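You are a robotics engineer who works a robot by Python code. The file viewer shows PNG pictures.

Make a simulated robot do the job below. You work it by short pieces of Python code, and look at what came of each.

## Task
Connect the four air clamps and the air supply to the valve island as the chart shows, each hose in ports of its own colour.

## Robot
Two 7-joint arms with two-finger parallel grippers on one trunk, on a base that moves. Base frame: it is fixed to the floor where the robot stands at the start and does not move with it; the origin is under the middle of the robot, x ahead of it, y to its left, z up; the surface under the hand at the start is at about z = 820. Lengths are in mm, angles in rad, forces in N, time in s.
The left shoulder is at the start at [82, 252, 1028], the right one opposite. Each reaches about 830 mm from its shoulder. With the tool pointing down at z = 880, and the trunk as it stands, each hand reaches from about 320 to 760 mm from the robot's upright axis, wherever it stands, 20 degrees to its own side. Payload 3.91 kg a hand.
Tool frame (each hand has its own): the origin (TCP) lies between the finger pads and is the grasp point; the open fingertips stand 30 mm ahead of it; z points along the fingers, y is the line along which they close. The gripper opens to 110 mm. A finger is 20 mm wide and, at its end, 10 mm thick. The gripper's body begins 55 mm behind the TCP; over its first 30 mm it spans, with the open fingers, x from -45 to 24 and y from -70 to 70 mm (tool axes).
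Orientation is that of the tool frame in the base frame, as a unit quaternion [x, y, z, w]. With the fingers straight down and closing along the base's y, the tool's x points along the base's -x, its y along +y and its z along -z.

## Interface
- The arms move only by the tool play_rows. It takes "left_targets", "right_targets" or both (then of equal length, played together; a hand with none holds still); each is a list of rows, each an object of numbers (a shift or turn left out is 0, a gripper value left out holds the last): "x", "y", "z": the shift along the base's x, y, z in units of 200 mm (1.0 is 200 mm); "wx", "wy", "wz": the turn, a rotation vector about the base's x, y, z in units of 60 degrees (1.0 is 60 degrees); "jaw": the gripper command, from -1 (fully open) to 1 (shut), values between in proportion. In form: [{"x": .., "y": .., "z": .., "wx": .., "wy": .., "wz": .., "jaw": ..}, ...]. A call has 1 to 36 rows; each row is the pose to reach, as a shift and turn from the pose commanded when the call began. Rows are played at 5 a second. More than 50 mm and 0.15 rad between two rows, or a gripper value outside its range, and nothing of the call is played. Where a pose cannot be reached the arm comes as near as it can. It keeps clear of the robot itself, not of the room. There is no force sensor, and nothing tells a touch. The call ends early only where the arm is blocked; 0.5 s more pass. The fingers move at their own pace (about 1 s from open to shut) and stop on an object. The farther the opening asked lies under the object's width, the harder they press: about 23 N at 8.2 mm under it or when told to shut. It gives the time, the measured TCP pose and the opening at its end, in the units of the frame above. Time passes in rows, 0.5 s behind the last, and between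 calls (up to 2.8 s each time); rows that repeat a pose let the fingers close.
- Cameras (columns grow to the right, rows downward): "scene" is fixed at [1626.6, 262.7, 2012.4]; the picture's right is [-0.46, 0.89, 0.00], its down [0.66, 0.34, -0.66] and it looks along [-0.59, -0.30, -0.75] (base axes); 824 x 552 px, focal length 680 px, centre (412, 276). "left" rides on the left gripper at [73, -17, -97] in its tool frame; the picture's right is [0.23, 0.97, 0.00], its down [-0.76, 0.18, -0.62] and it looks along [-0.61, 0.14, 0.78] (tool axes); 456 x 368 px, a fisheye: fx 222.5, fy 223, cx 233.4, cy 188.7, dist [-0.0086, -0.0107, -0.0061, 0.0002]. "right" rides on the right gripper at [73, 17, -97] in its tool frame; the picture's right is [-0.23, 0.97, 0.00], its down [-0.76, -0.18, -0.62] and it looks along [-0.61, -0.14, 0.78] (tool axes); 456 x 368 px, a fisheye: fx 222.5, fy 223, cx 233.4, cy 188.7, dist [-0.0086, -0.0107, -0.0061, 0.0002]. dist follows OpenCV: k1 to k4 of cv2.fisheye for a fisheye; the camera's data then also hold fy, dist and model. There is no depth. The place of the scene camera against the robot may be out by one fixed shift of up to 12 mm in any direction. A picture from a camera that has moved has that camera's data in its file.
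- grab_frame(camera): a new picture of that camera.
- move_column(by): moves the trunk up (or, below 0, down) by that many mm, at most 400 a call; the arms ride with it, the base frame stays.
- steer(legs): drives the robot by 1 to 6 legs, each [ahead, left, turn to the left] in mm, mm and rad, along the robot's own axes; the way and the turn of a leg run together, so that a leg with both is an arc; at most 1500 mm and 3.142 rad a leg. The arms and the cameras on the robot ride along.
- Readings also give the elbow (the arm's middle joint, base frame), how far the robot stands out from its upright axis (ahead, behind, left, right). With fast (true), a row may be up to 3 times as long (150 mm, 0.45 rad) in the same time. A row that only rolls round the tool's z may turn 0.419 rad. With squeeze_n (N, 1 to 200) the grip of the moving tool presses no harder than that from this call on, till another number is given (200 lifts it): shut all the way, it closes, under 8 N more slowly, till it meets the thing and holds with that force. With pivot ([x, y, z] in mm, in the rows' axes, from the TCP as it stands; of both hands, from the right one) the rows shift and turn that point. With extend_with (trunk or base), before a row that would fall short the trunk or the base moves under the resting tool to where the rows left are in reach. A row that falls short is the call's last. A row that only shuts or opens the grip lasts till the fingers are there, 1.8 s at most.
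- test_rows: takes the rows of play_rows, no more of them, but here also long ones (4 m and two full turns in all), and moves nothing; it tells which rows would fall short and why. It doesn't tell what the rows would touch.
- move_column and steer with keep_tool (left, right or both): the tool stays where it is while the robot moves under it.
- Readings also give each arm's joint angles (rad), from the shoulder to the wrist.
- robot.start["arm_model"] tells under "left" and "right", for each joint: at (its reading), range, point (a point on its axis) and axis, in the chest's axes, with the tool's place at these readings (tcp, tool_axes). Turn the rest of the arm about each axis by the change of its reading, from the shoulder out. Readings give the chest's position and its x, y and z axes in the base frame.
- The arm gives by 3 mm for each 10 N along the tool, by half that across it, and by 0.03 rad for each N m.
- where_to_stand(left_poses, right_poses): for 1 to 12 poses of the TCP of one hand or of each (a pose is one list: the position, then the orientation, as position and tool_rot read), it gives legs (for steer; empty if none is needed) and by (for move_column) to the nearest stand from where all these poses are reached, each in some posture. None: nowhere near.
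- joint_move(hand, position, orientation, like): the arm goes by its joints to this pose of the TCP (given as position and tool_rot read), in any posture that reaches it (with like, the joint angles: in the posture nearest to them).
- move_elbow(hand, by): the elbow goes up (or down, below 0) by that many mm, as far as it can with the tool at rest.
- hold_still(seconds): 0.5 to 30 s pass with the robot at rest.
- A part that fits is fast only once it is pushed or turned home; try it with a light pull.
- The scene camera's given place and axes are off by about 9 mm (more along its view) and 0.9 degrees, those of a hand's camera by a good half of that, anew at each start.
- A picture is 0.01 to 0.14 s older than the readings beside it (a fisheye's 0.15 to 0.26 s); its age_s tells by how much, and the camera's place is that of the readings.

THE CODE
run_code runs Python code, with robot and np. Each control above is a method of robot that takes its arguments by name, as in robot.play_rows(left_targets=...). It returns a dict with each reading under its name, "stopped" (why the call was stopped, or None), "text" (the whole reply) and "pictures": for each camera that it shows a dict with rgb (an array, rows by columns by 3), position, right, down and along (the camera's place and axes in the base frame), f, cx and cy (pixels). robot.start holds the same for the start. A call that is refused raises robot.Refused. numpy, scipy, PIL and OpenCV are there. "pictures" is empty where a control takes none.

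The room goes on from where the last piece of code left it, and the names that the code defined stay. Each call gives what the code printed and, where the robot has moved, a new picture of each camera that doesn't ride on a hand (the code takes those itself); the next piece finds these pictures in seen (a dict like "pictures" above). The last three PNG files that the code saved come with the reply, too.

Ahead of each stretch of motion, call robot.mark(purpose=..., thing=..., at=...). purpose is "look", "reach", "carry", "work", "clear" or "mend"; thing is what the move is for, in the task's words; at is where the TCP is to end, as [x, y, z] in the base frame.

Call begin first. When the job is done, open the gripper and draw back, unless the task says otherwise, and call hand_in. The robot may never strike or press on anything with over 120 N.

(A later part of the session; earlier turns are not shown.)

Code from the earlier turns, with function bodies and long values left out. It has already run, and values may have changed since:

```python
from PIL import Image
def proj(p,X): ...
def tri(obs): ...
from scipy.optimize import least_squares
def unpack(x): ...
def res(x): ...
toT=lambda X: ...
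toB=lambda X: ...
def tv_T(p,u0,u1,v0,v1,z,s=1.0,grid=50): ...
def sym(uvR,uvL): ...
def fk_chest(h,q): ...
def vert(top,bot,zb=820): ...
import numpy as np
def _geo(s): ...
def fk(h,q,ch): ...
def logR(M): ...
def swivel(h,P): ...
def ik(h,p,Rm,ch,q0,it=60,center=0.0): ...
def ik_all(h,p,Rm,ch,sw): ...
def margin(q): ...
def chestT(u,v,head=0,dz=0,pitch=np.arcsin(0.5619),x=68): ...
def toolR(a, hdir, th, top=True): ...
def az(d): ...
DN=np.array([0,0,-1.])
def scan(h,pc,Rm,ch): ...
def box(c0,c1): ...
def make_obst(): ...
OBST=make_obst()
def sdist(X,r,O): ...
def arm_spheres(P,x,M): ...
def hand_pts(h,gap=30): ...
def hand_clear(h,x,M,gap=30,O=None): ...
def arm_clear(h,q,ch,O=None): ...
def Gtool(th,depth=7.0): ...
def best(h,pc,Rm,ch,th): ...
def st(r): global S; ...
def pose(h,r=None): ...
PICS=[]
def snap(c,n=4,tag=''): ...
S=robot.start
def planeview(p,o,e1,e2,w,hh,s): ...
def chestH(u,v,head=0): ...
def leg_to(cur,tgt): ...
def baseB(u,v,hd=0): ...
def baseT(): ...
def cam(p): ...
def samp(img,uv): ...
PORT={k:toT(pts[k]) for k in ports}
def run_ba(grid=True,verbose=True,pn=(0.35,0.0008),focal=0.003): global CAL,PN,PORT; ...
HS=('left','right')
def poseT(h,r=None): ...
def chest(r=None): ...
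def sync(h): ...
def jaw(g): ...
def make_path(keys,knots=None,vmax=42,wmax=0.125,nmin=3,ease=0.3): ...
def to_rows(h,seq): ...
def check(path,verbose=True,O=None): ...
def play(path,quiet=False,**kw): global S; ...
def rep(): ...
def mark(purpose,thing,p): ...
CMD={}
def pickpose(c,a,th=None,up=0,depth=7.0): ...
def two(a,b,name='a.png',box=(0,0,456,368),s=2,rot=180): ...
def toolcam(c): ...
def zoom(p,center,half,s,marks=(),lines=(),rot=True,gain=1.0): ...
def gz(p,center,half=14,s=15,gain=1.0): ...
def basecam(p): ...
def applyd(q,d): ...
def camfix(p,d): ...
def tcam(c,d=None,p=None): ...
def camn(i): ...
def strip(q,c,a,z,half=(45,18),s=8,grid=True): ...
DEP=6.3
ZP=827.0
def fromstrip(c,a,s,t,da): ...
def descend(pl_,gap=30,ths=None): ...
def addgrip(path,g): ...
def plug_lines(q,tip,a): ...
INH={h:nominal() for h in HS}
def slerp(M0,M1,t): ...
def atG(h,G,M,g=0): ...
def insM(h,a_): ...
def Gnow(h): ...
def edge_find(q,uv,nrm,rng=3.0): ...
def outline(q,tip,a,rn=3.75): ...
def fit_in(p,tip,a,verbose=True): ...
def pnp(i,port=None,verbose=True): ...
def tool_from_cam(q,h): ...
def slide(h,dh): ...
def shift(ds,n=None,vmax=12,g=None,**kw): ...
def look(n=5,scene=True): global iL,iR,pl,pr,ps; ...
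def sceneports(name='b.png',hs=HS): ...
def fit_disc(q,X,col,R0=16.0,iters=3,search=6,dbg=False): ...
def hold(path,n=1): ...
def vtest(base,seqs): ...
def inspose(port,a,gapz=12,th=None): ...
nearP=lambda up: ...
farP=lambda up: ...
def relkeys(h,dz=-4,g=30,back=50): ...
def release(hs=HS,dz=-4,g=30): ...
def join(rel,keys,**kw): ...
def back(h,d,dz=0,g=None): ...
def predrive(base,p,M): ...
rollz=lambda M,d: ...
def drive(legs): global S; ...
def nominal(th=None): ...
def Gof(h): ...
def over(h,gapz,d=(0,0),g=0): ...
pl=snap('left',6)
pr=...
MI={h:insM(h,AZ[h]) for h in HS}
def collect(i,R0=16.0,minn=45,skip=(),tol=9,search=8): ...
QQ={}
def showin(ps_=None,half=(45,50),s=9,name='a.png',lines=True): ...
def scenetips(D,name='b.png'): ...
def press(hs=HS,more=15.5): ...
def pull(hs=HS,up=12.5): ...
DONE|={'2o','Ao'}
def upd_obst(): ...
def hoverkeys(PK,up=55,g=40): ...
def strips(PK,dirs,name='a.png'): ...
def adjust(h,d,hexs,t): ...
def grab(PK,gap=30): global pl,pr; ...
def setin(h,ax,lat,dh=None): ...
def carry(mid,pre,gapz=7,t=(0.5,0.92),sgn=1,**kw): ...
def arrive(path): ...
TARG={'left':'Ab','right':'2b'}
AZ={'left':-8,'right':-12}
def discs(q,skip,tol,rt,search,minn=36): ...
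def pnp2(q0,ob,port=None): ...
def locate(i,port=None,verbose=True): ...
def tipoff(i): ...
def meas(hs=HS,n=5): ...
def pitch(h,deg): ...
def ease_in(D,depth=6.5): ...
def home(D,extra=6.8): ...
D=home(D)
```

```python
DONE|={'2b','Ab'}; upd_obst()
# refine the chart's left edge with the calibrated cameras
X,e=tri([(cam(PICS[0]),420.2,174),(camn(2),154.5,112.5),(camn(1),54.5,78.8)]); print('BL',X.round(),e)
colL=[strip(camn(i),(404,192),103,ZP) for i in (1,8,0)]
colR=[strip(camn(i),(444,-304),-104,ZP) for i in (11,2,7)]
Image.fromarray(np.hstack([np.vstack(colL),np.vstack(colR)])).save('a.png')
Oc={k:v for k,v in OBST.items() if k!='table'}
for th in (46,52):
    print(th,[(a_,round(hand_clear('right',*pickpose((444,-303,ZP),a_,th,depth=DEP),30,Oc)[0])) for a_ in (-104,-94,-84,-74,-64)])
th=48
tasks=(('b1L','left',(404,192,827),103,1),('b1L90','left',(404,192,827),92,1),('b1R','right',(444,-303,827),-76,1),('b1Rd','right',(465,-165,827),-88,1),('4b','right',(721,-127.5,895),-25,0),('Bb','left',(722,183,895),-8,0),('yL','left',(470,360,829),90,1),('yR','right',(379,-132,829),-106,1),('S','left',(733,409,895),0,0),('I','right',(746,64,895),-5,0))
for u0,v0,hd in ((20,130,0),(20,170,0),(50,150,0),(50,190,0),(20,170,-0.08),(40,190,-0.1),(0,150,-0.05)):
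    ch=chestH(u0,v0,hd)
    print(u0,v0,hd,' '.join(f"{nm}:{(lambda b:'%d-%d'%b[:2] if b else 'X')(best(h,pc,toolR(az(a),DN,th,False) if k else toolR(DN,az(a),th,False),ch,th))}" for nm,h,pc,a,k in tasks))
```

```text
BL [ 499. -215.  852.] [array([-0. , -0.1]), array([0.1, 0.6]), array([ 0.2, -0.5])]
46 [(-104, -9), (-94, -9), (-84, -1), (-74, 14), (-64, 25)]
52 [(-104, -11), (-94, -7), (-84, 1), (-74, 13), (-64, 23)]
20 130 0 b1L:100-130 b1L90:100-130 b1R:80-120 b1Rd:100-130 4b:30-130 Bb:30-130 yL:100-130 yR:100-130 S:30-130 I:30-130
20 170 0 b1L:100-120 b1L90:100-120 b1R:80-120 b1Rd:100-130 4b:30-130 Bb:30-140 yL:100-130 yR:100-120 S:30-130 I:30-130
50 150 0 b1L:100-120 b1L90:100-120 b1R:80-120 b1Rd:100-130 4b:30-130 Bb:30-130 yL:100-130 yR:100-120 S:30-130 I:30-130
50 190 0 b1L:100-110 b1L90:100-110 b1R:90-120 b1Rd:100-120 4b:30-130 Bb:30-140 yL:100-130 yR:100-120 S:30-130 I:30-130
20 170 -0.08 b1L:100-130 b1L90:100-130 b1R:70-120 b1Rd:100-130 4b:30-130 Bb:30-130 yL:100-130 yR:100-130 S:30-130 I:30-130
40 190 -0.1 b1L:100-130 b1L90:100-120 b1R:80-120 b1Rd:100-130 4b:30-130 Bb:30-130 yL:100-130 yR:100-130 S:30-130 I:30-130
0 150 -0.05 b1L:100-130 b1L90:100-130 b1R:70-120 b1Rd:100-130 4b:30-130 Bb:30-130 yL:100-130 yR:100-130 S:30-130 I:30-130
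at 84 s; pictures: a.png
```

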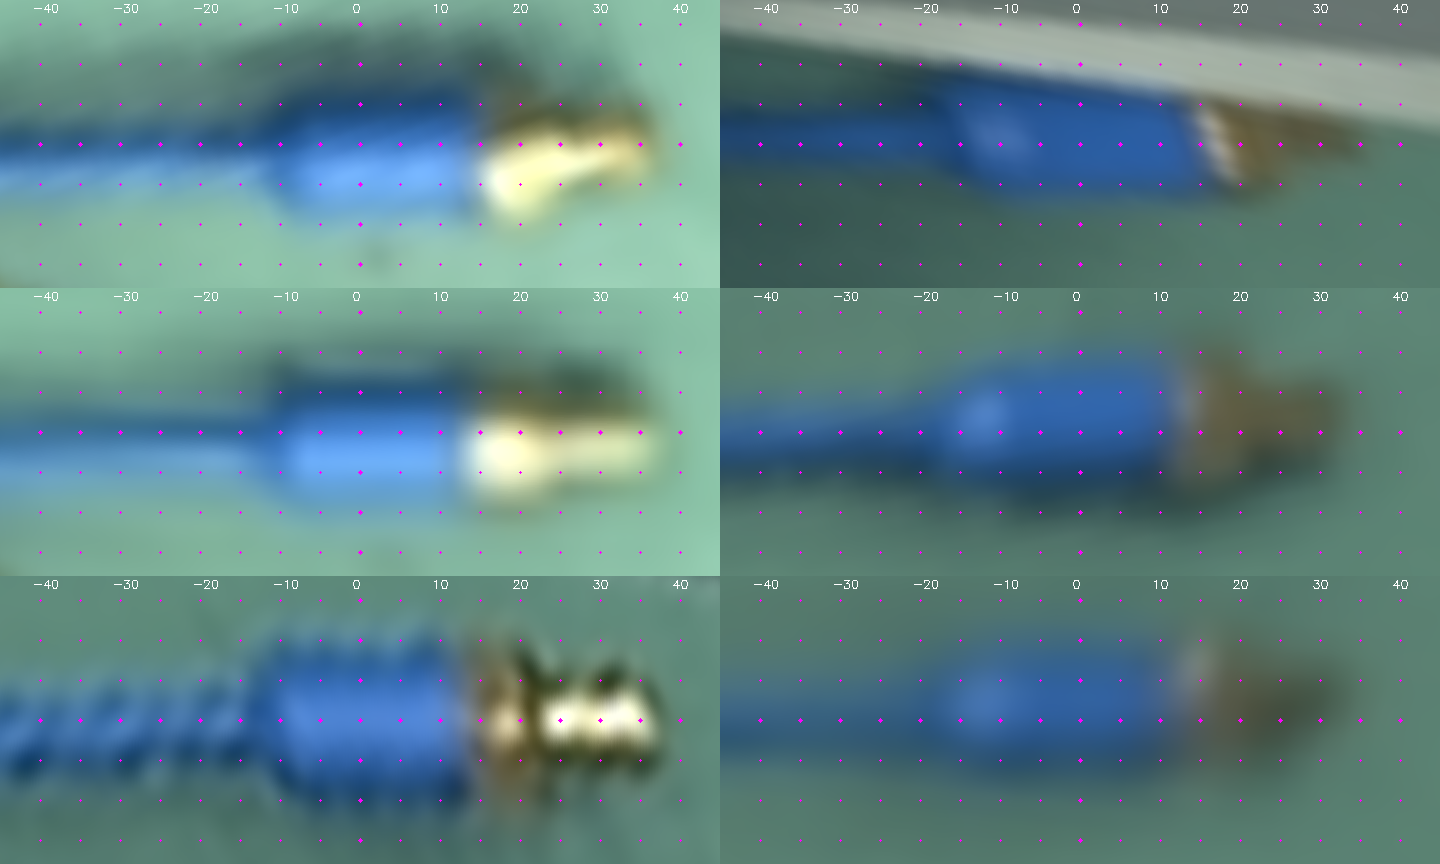

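```python
keys={'left':[back('left',50,-4)],'right':[back('right',50,-4)]}
mark('clear','blue hose',keys['right'][0][0])
play(join(release(),keys,vmax=25),quiet=True); look(3); two(pl,pr,'a.png')
B3=(25,150,-0.05); THH={'left':49,'right':48}
PK={'left':(np.array([404,193,ZP]),100)}
tl=predrive(B3,*pickpose(*PK['left'],THH['left'],up=80,depth=DEP)); tr=predrive(B3,*pickpose((430,-265,ZP),-85,58,up=140,depth=DEP))
keys={}
for h,(p,M) in (('left',tl),('right',tr)):
    keys[h]=[((p+CMD[h][0])/2+[-15,0,20],slerp(CMD[h][1],M,0.42),40),(p,M,40)]
path=make_path(keys,vmax=40,wmax=0.14,ease=0.2); rp=check(path); print(tl[0],tr[0])
```

```text
["left joints allow a turn about the tool's z of: [2.443, -2.269]", "right joints allow a turn about the tool's z of: [1.571, -4.887]"]
left rows 19 arm (160, 'plugAb', 10, 18) hand (51, 'plugAb', 83, 0) margin 0.11 err 0.000 [ 1.88 -0.03 -1.94  1.53  1.71 -1.9   0.22] sw 105
right rows 19 arm (140, 'chart', 6, 0) hand (55, 'plug2b', 83, 0) margin 0.21 err 0.000 [ 2.04  1.06 -1.9   2.1   1.18 -1.8  -0.67] sw 100
arm-arm 130
every row is in reach
[541.53651236 402.77470501 929.9018777 ] [552.49387063 -32.41398144 991.44063553]
at 86 s; pictures: scene, a.png
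```

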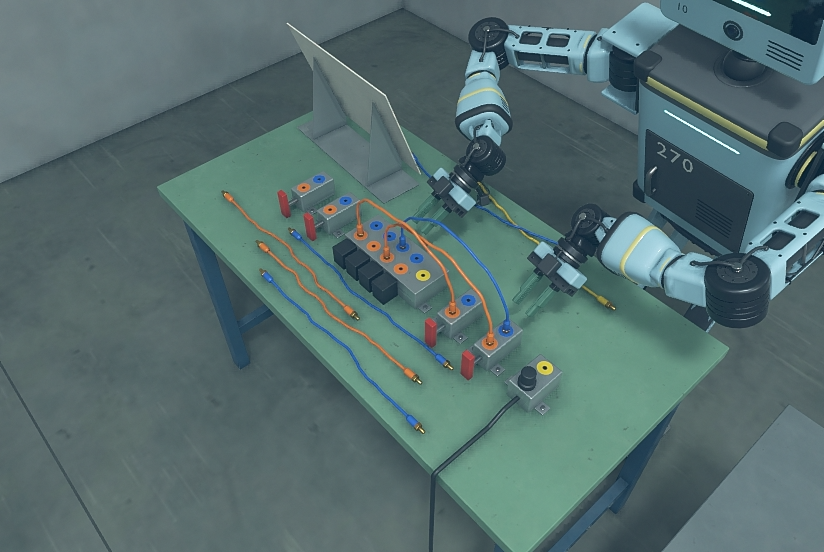

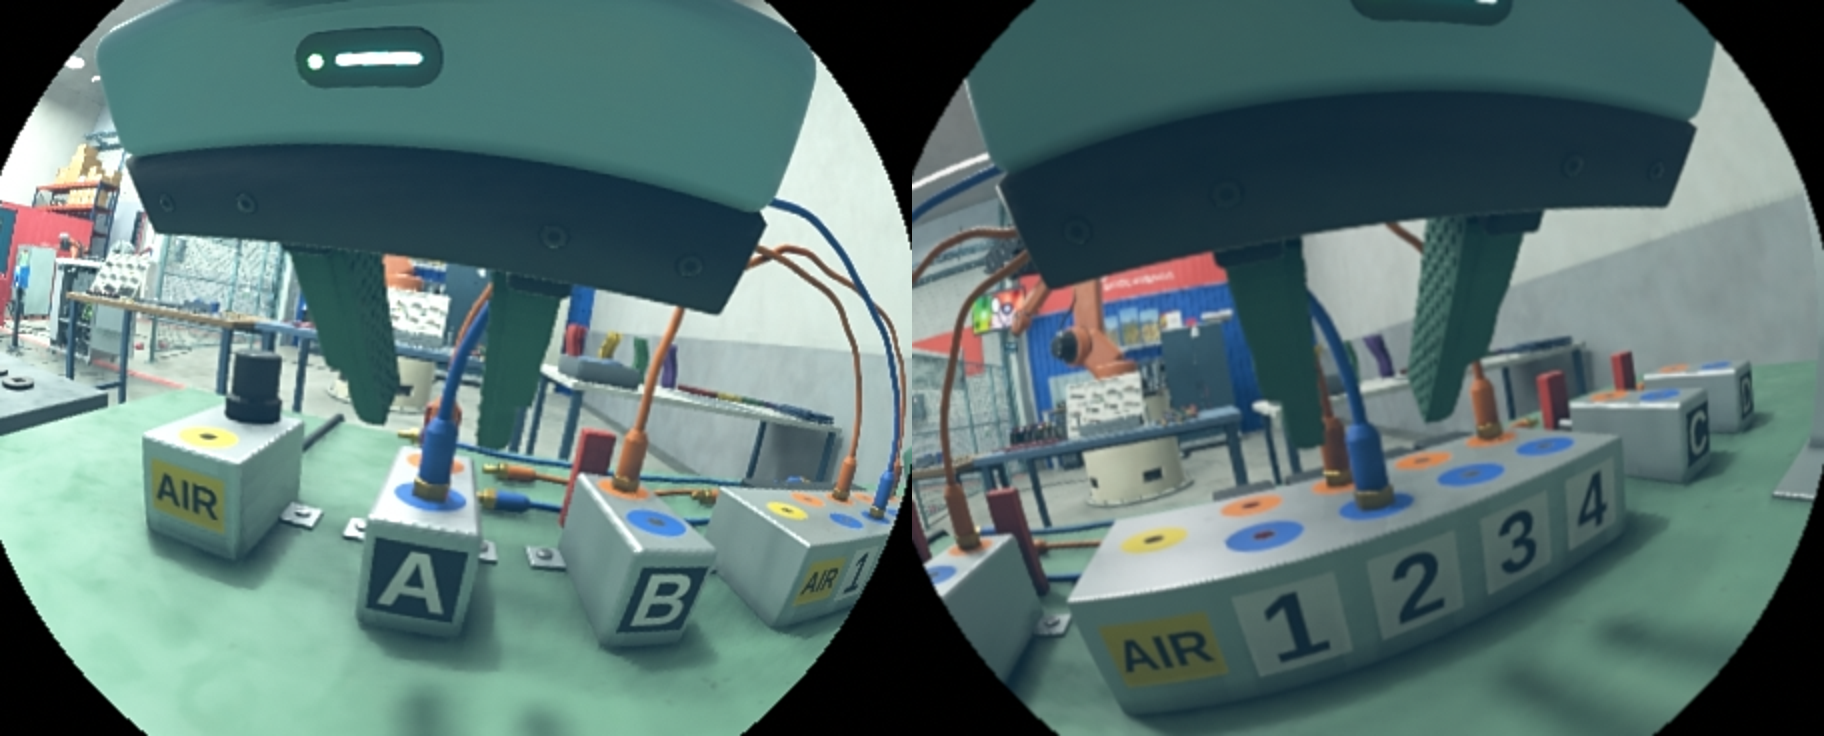

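```python
mark('reach','second blue hose',pickpose(*PK['left'],THH['left'],depth=DEP)[0])
play(path,quiet=True)
drive([leg_to(S['robot x, y, heading'],baseB(*B3))])
look(5); strips(PK,{'left':103}); two(pl,pr,'b.png')
```

```text
["left joints allow a turn about the tool's z of: [3.142, -2.793]", "right joints allow a turn about the tool's z of: [3.665, -2.443]"]
base [ 30.743 150.15   -0.053]
left p [408.6 176.4 930.1] err [0. 0. 0.] [0. 0. 0.] gap 39.2 q [ 1.96 -0.06 -2.04  1.53  1.8  -1.8   0.2 ] sw 113 clr 176 table
right p [ 432.7 -256.4  992.1] err [0. 0. 0.] [0. 0. 0.] gap 39.7 q [ 2.11  1.04 -1.99  2.1   1.2  -1.76 -0.65] sw 103 clr 116 chart
t 93.0 chest [  52.9  145.3 1211.2]
at 93 s; pictures: scene, a.png, b.png
```

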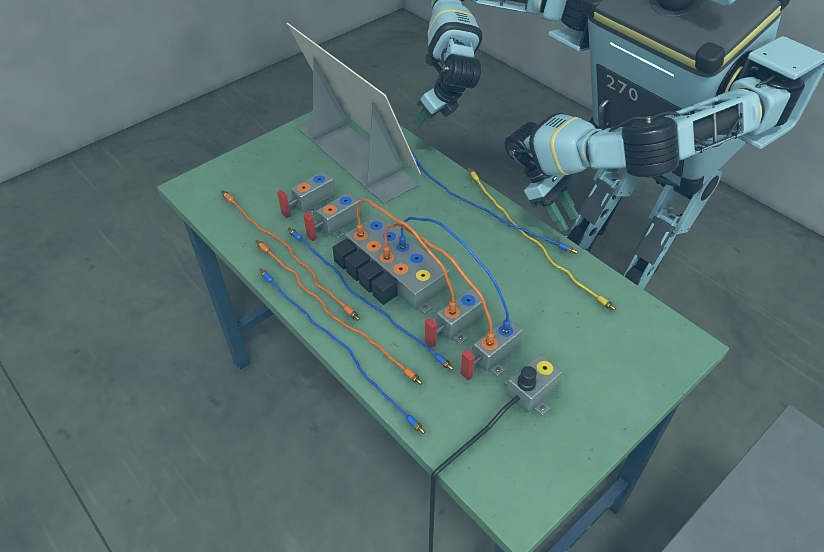

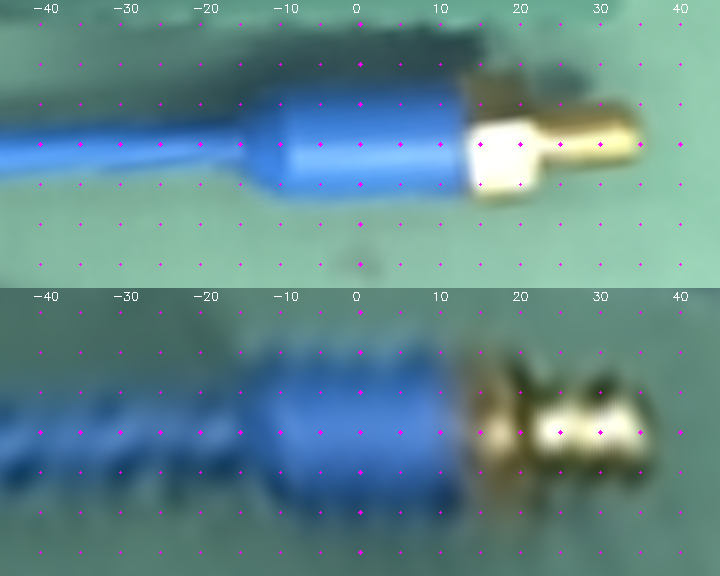

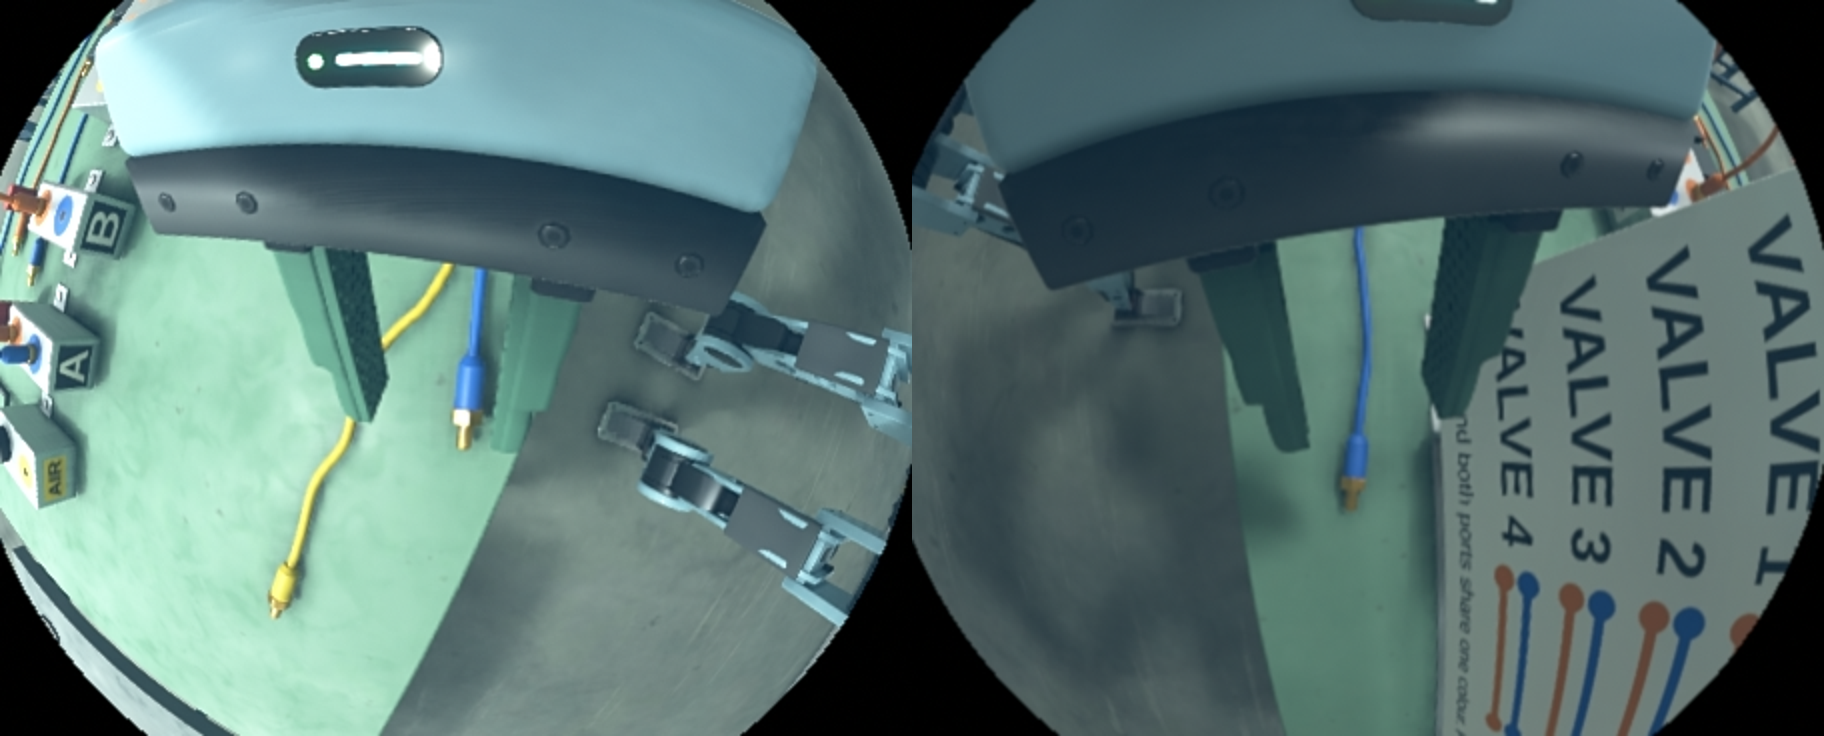

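```python
adjust('left',103,13.2,0.3); PK['left']=(PK['left'][0],102); grab(PK,32)
```

```text
left rows 6 arm (95, 'table', 10, 5) hand (15, 'table', 69, 5) margin 0.21 err 0.000 [ 1.8  -0.11 -2.13  1.4   1.71 -1.72  0.19] sw 112
arm-arm 133
every row is in reach
["left joints allow a turn about the tool's z of: [3.142, -2.793]"]
left p [405.8 181.4 850.6] err [-0.5  1.   0.7] [0. 0. 3.] gap 12.8 q [ 1.81 -0.11 -2.14  1.4   1.72 -1.71  0.19] sw 113 clr 96 table
right p [ 432.8 -256.4  992. ] err [ 0.1  0.  -0.1] [0. 0. 0.] gap 39.7 q [ 2.11  1.04 -1.99  2.1   1.2  -1.76 -0.65] sw 103 clr 116 chart
t 95.1 chest [  52.9  145.4 1211.3]
nominal [21.22  0.   48.79]
left tip [21.82 -0.53 49.31] dia 6.70 hex [ 0.   -0.62] sd 0.08 0.1 0.09
at 95 s; pictures: scene, a.png
```

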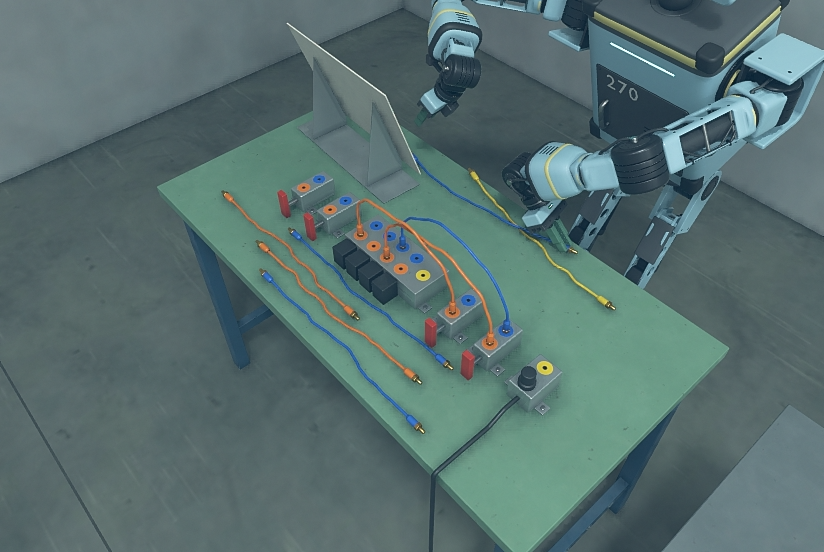

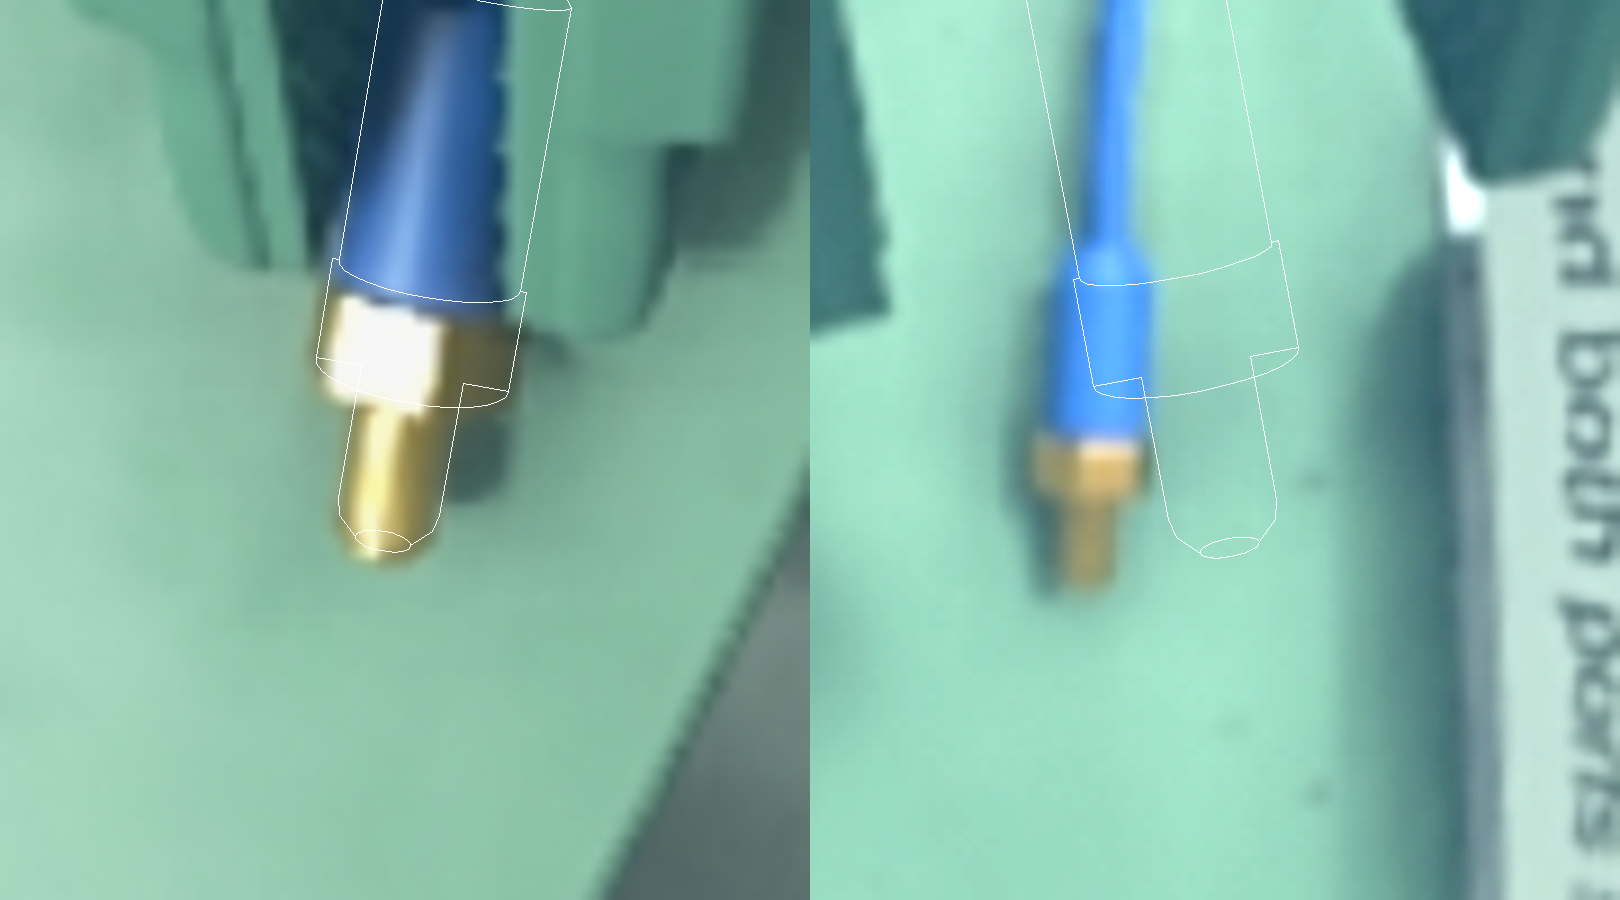

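```python
setin('left',0.9,-0.05)
ML0=CMD['left'][1]; ML1=toolR(az(88),DN,THH['left'],False); TARG={'left':'Bb','right':'4b'}; AZ={'left':-8,'right':-25}
MI['left']=insM('left',AZ['left'])
PK={'right':(np.array([455,-168,ZP]),-92)}; pR,MR=pickpose(*PK['right'],THH['right'],up=70,depth=DEP)
keys={'left':[atG('left',(406,193,870),ML0),atG('left',(445,235,925),slerp(ML0,ML1,0.6)),atG('left',(490,315,930),slerp(ML1,MI['left'],0.12))],
      'right':[(*CMD['right'],40),(CMD['right'][0]*0.6+pR*0.4+[0,0,15],slerp(CMD['right'][1],MR,0.4),40),(pR,MR,40)]}
path=hold(make_path(keys,vmax=24,wmax=0.12,ease=0.25)); rp=check(path)
mark('carry','second blue hose',keys['left'][-1][0])
play(path); look(5); strips(PK,{'right':-95}); two(pl,pr,'b.png')
```

```text
left rows 14 arm (102, 'table', 10, 0) hand (21, 'table', 69, 0) margin 0.20 err 0.000 [ 2.1   0.34 -2.1   1.79  1.54 -1.64  0.02] sw 116
right rows 14 arm (113, 'chart', 6, 12) hand (54, 'chart', 70, 9) margin 0.16 err 0.000 [ 1.9   0.58 -2.02  1.85  1.24 -1.85 -0.27] sw 107
arm-arm 108
every row is in reach
["left joints allow a turn about the tool's z of: [2.967, -2.967]", "right joints allow a turn about the tool's z of: [3.316, -2.793]"]
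left p [487.1 305.3 955.1] err [-0.8  0.7 -0. ] [-4. -0.  1.] gap 12.7 q [ 2.11  0.34 -2.1   1.79  1.55 -1.63  0.02] sw 116 clr 214 table
right p [ 456.6 -154.5  918. ] err [ 1.2  0.2 -1.7] [-0.  3.  1.] gap 39.7 q [ 1.94  0.56 -2.06  1.84  1.27 -1.82 -0.27] sw 109 clr 113 chart
t 98.2 chest [  53.2  146.  1211.1]
at 99 s; pictures: scene, a.png, b.png
```

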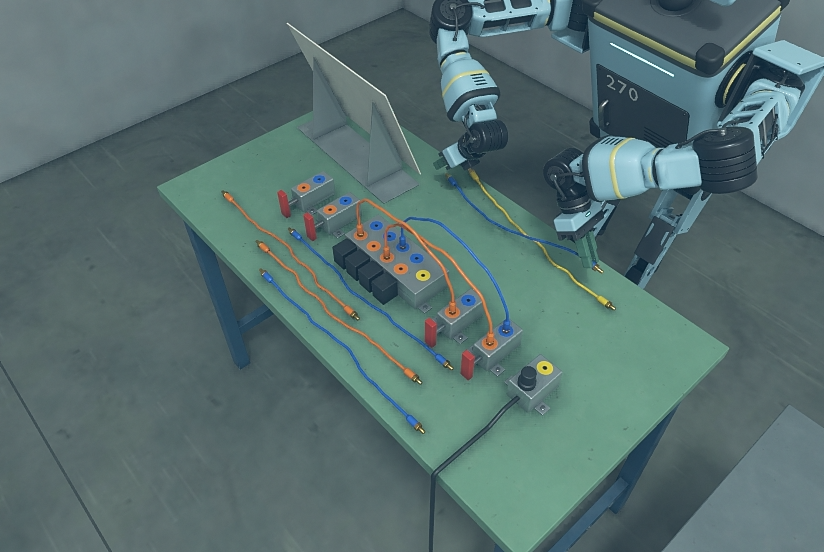

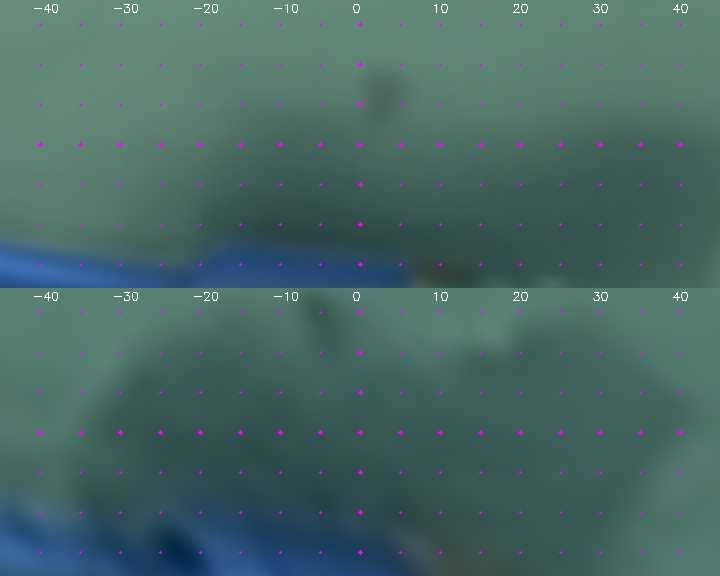

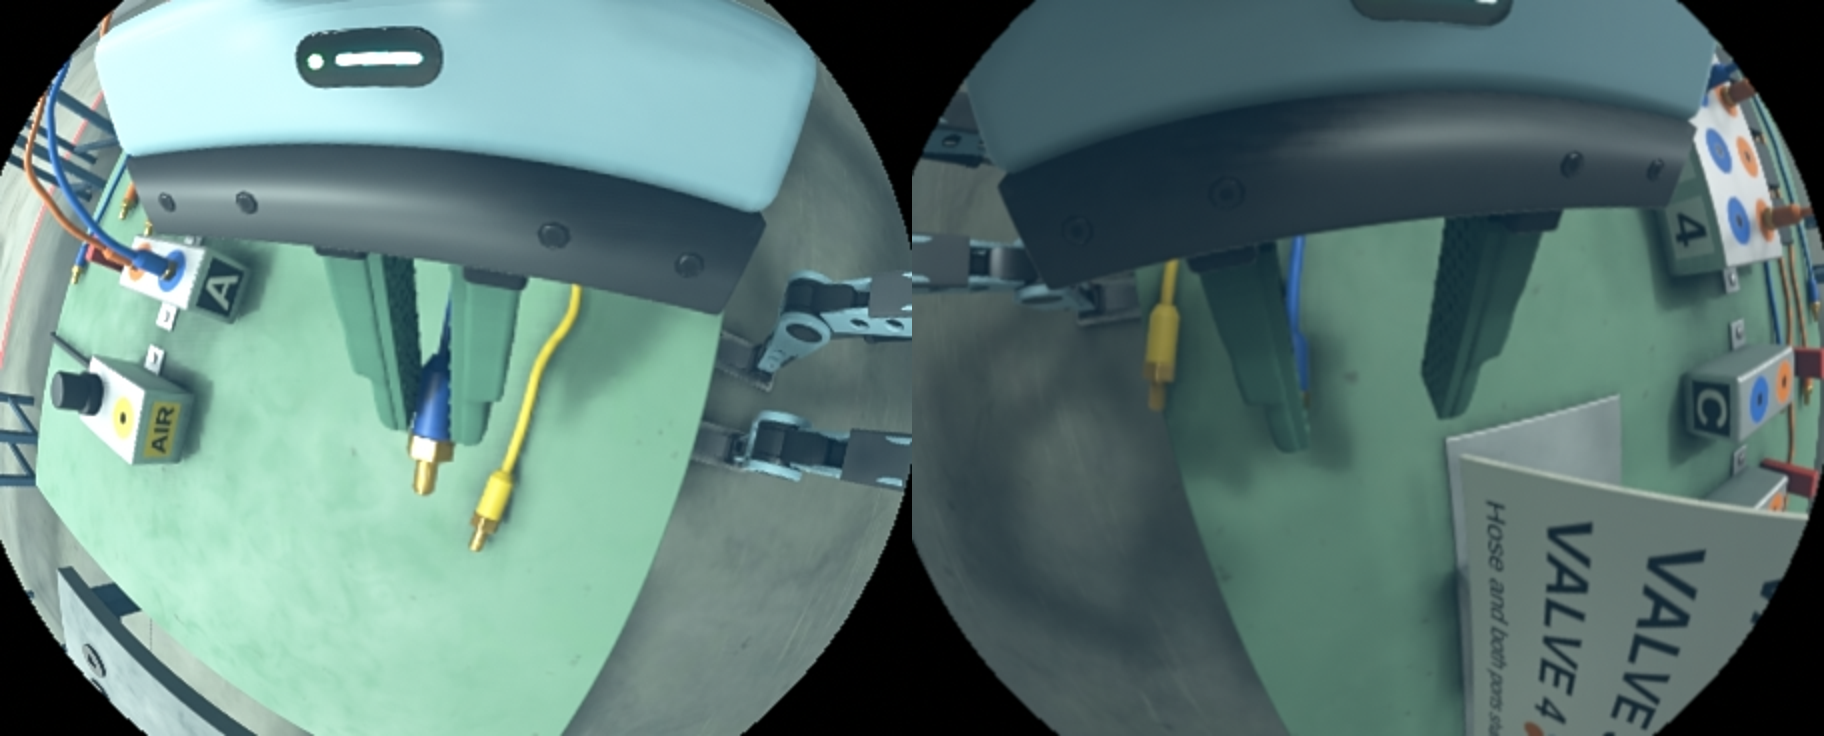

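```python
PK={'right':(np.array([436,-159.5,ZP]),-98)}; strips(PK,{'right':-100})
```

```text
at 99 s; pictures: a.png
```

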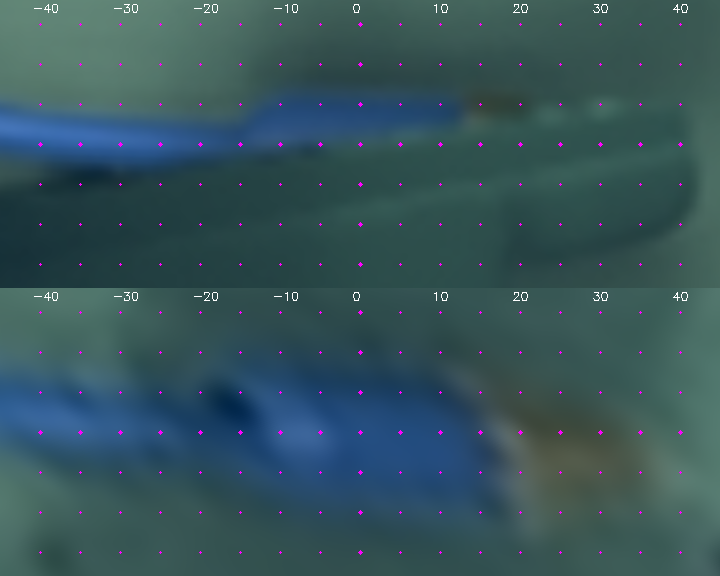

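```python
adjust('right',-100,13,-0.8); PK['right']=(PK['right'][0],-99)
mark('reach','second blue hose, right end',pickpose(*PK['right'],THH['right'],depth=DEP)[0]); grab(PK,34)
```

```text
right rows 5 arm (93, 'table', 10, 4) hand (15, 'table', 69, 4) margin 0.19 err 0.000 [ 1.79  0.51 -2.09  1.74  1.25 -1.75 -0.12] sw 109
arm-arm 143
every row is in reach
["right joints allow a turn about the tool's z of: [3.142, -2.793]"]
left p [487.1 304.9 955.1] err [-0.9  0.4 -0. ] [-2. -1.  1.] gap 12.7 q [ 2.11  0.34 -2.1   1.78  1.55 -1.63  0.01] sw 116 clr 214 table
right p [ 438.4 -147.   849.3] err [ 1.1 -0.8 -0.4] [-8.  1. -3.] gap 13.4 q [ 1.78  0.5  -2.09  1.73  1.25 -1.76 -0.13] sw 109 clr 95 table
t 101.5 chest [  51.9  146.2 1212.7]
nominal [20.72  0.   49.18]
right tip [21.4  -0.06 49.8 ] dia 7.78 hex [0.39 0.54] sd 0.06 0.09 0.03
at 102 s; pictures: scene, a.png
```

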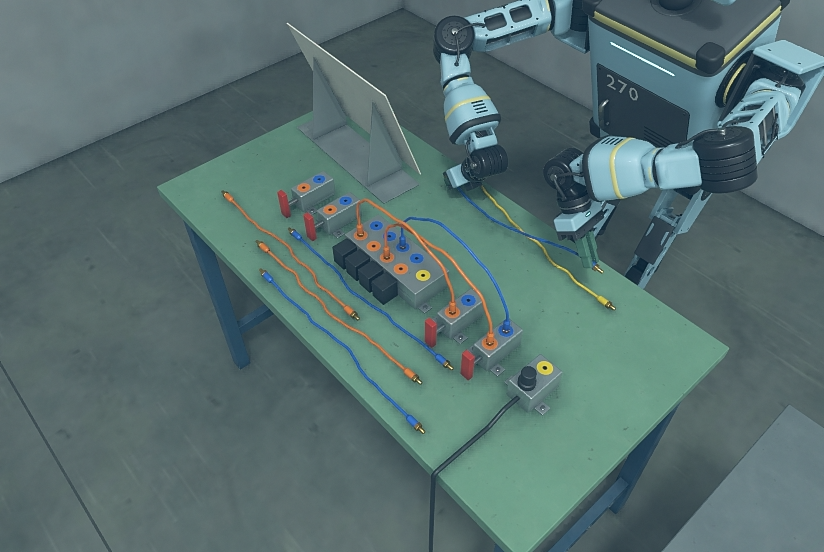

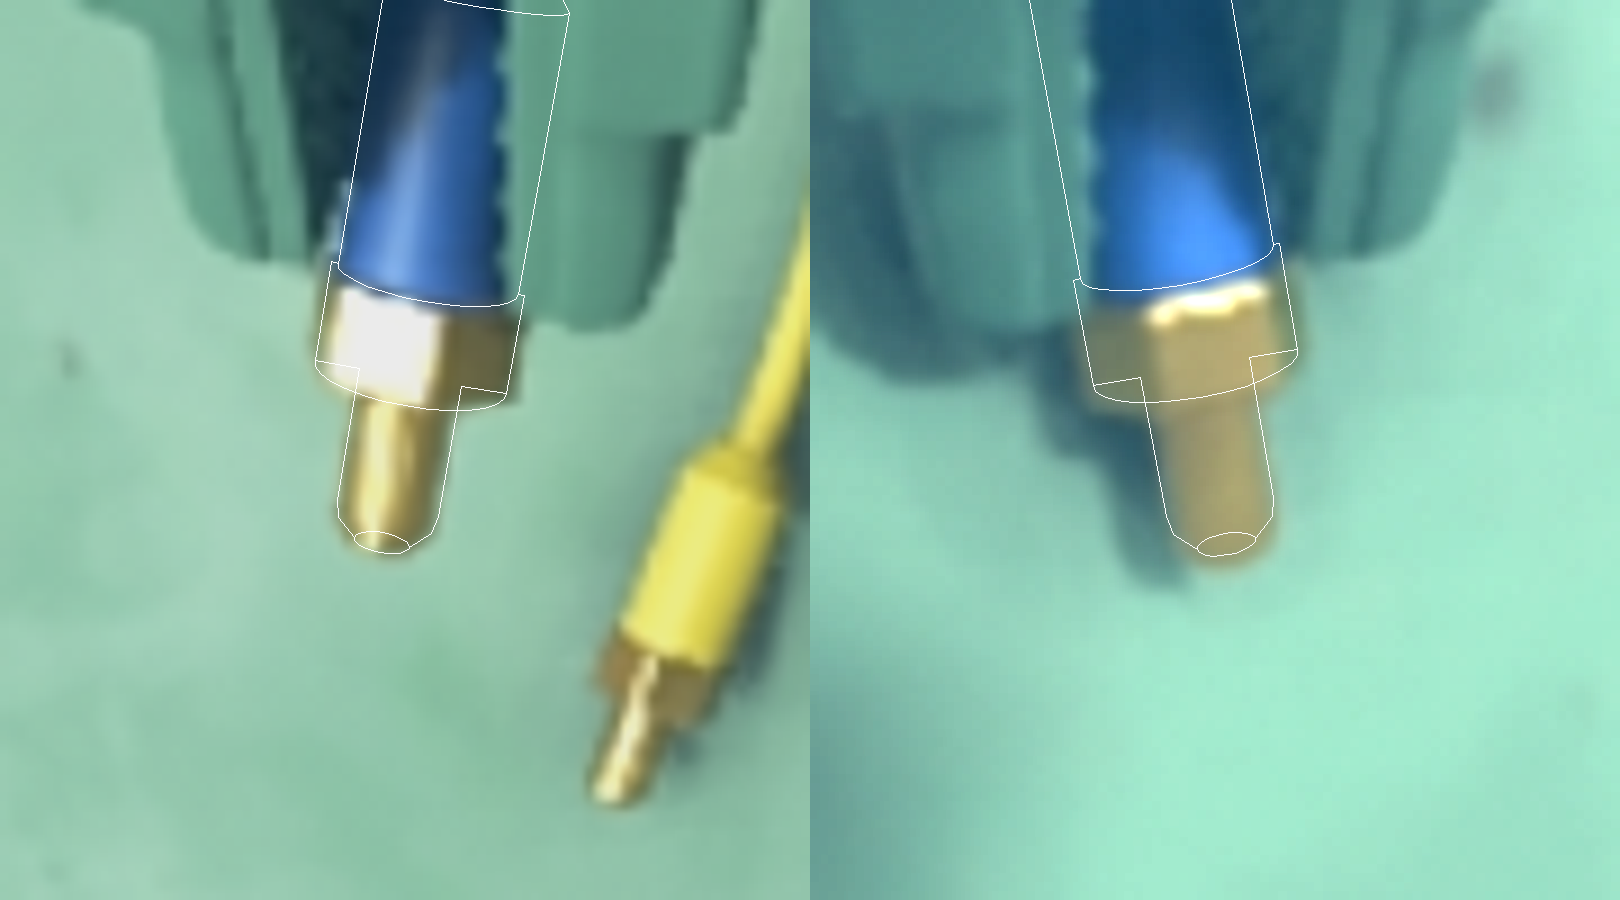

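```python
setin('right',0.9,-0.1); AZ={'left':-8,'right':-22}
path,rp=carry({'left':(540,270,950),'right':(520,-110,945)},{'left':(660,200,950),'right':(665,-108,950)},gapz=8)
if min(rp[h][0][0] for h in rp)>25 and min(rp[h][1][0] for h in rp)>5:
    mark('carry','second blue hose',over('right',-14)[0]); D=arrive(path)
```

```text
left rows 27 arm (140, 'clB', 10, 25) hand (42, 'clB', 70, 26) margin 0.34 err 0.000 [ 1.73  0.33 -1.78  1.38  0.57 -0.95  1.41] sw 96
right rows 27 arm (44, 'chart', 6, 26) hand (24, 'table', 69, 0) margin 0.20 err 0.000 [ 1.67  0.53 -1.66  1.37  0.55 -1.14  1.51] sw 93
arm-arm 134
every row is in reach
[486, 481, 472, 461, 450, 439, 429, 419, 410, 401, 393, 386, 380, 373, 366, 358, 349, 341, 332, 324, 316, 308, 306, 308, 310, 310, 310]
["left joints allow a turn about the tool's z of: [5.061, -2.793]", "right joints allow a turn about the tool's z of: [2.793, -4.887]"]
left p [698.7 187.9 929.9] err [-0.3  1.2 -0.9] [-1. -2.  0.] gap 13.5 q [ 1.78  0.33 -1.84  1.39  0.59 -0.93  1.46] sw 100 clr 142 clB
right p [ 701.6 -119.3  928.9] err [ 1.  -0.2 -1.8] [ 3. -2.  0.] gap 13.4 q [ 1.67  0.53 -1.66  1.37  0.55 -1.14  1.51] sw 92 clr 43 chart
t 107.3 chest [  52.   146.2 1212.4]
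 pnp ['1b', 'Bb', '1o', 'Iy'] [-0.11 -0.99 -0.15] [ 0.7  0.3 -0.7] res 0.08
left Bb tip-port [-0.31  1.23  6.82] axis [ 0.002 -0.002 -1.   ] tcp-cmd [-0.39  1.31 -1.22]
 pnp ['4b', '3b', 'Co', '3o', '1o'] [-0.86 -0.88 -0.27] [-0.8 -2.  -0.6] res 0.18
right 4b tip-port [-0.03 -0.14  6.1 ] axis [ 0.002  0.003 -1.   ] tcp-cmd [-0.1  -0.23 -1.91]
model [21.72  0.02 49.87]
left tip [21.72  0.71 49.88] dia 7.73 hex [0.97 0.15] sd 0.4 0.11 0.04
model [21.49 -0.06 49.51]
right tip [21.41 -0.34 49.44] dia 7.51 hex [0.47 0.57] sd 0.09 0.09 0.01
at 107 s; pictures: scene, a.png, b.png, c.png
```

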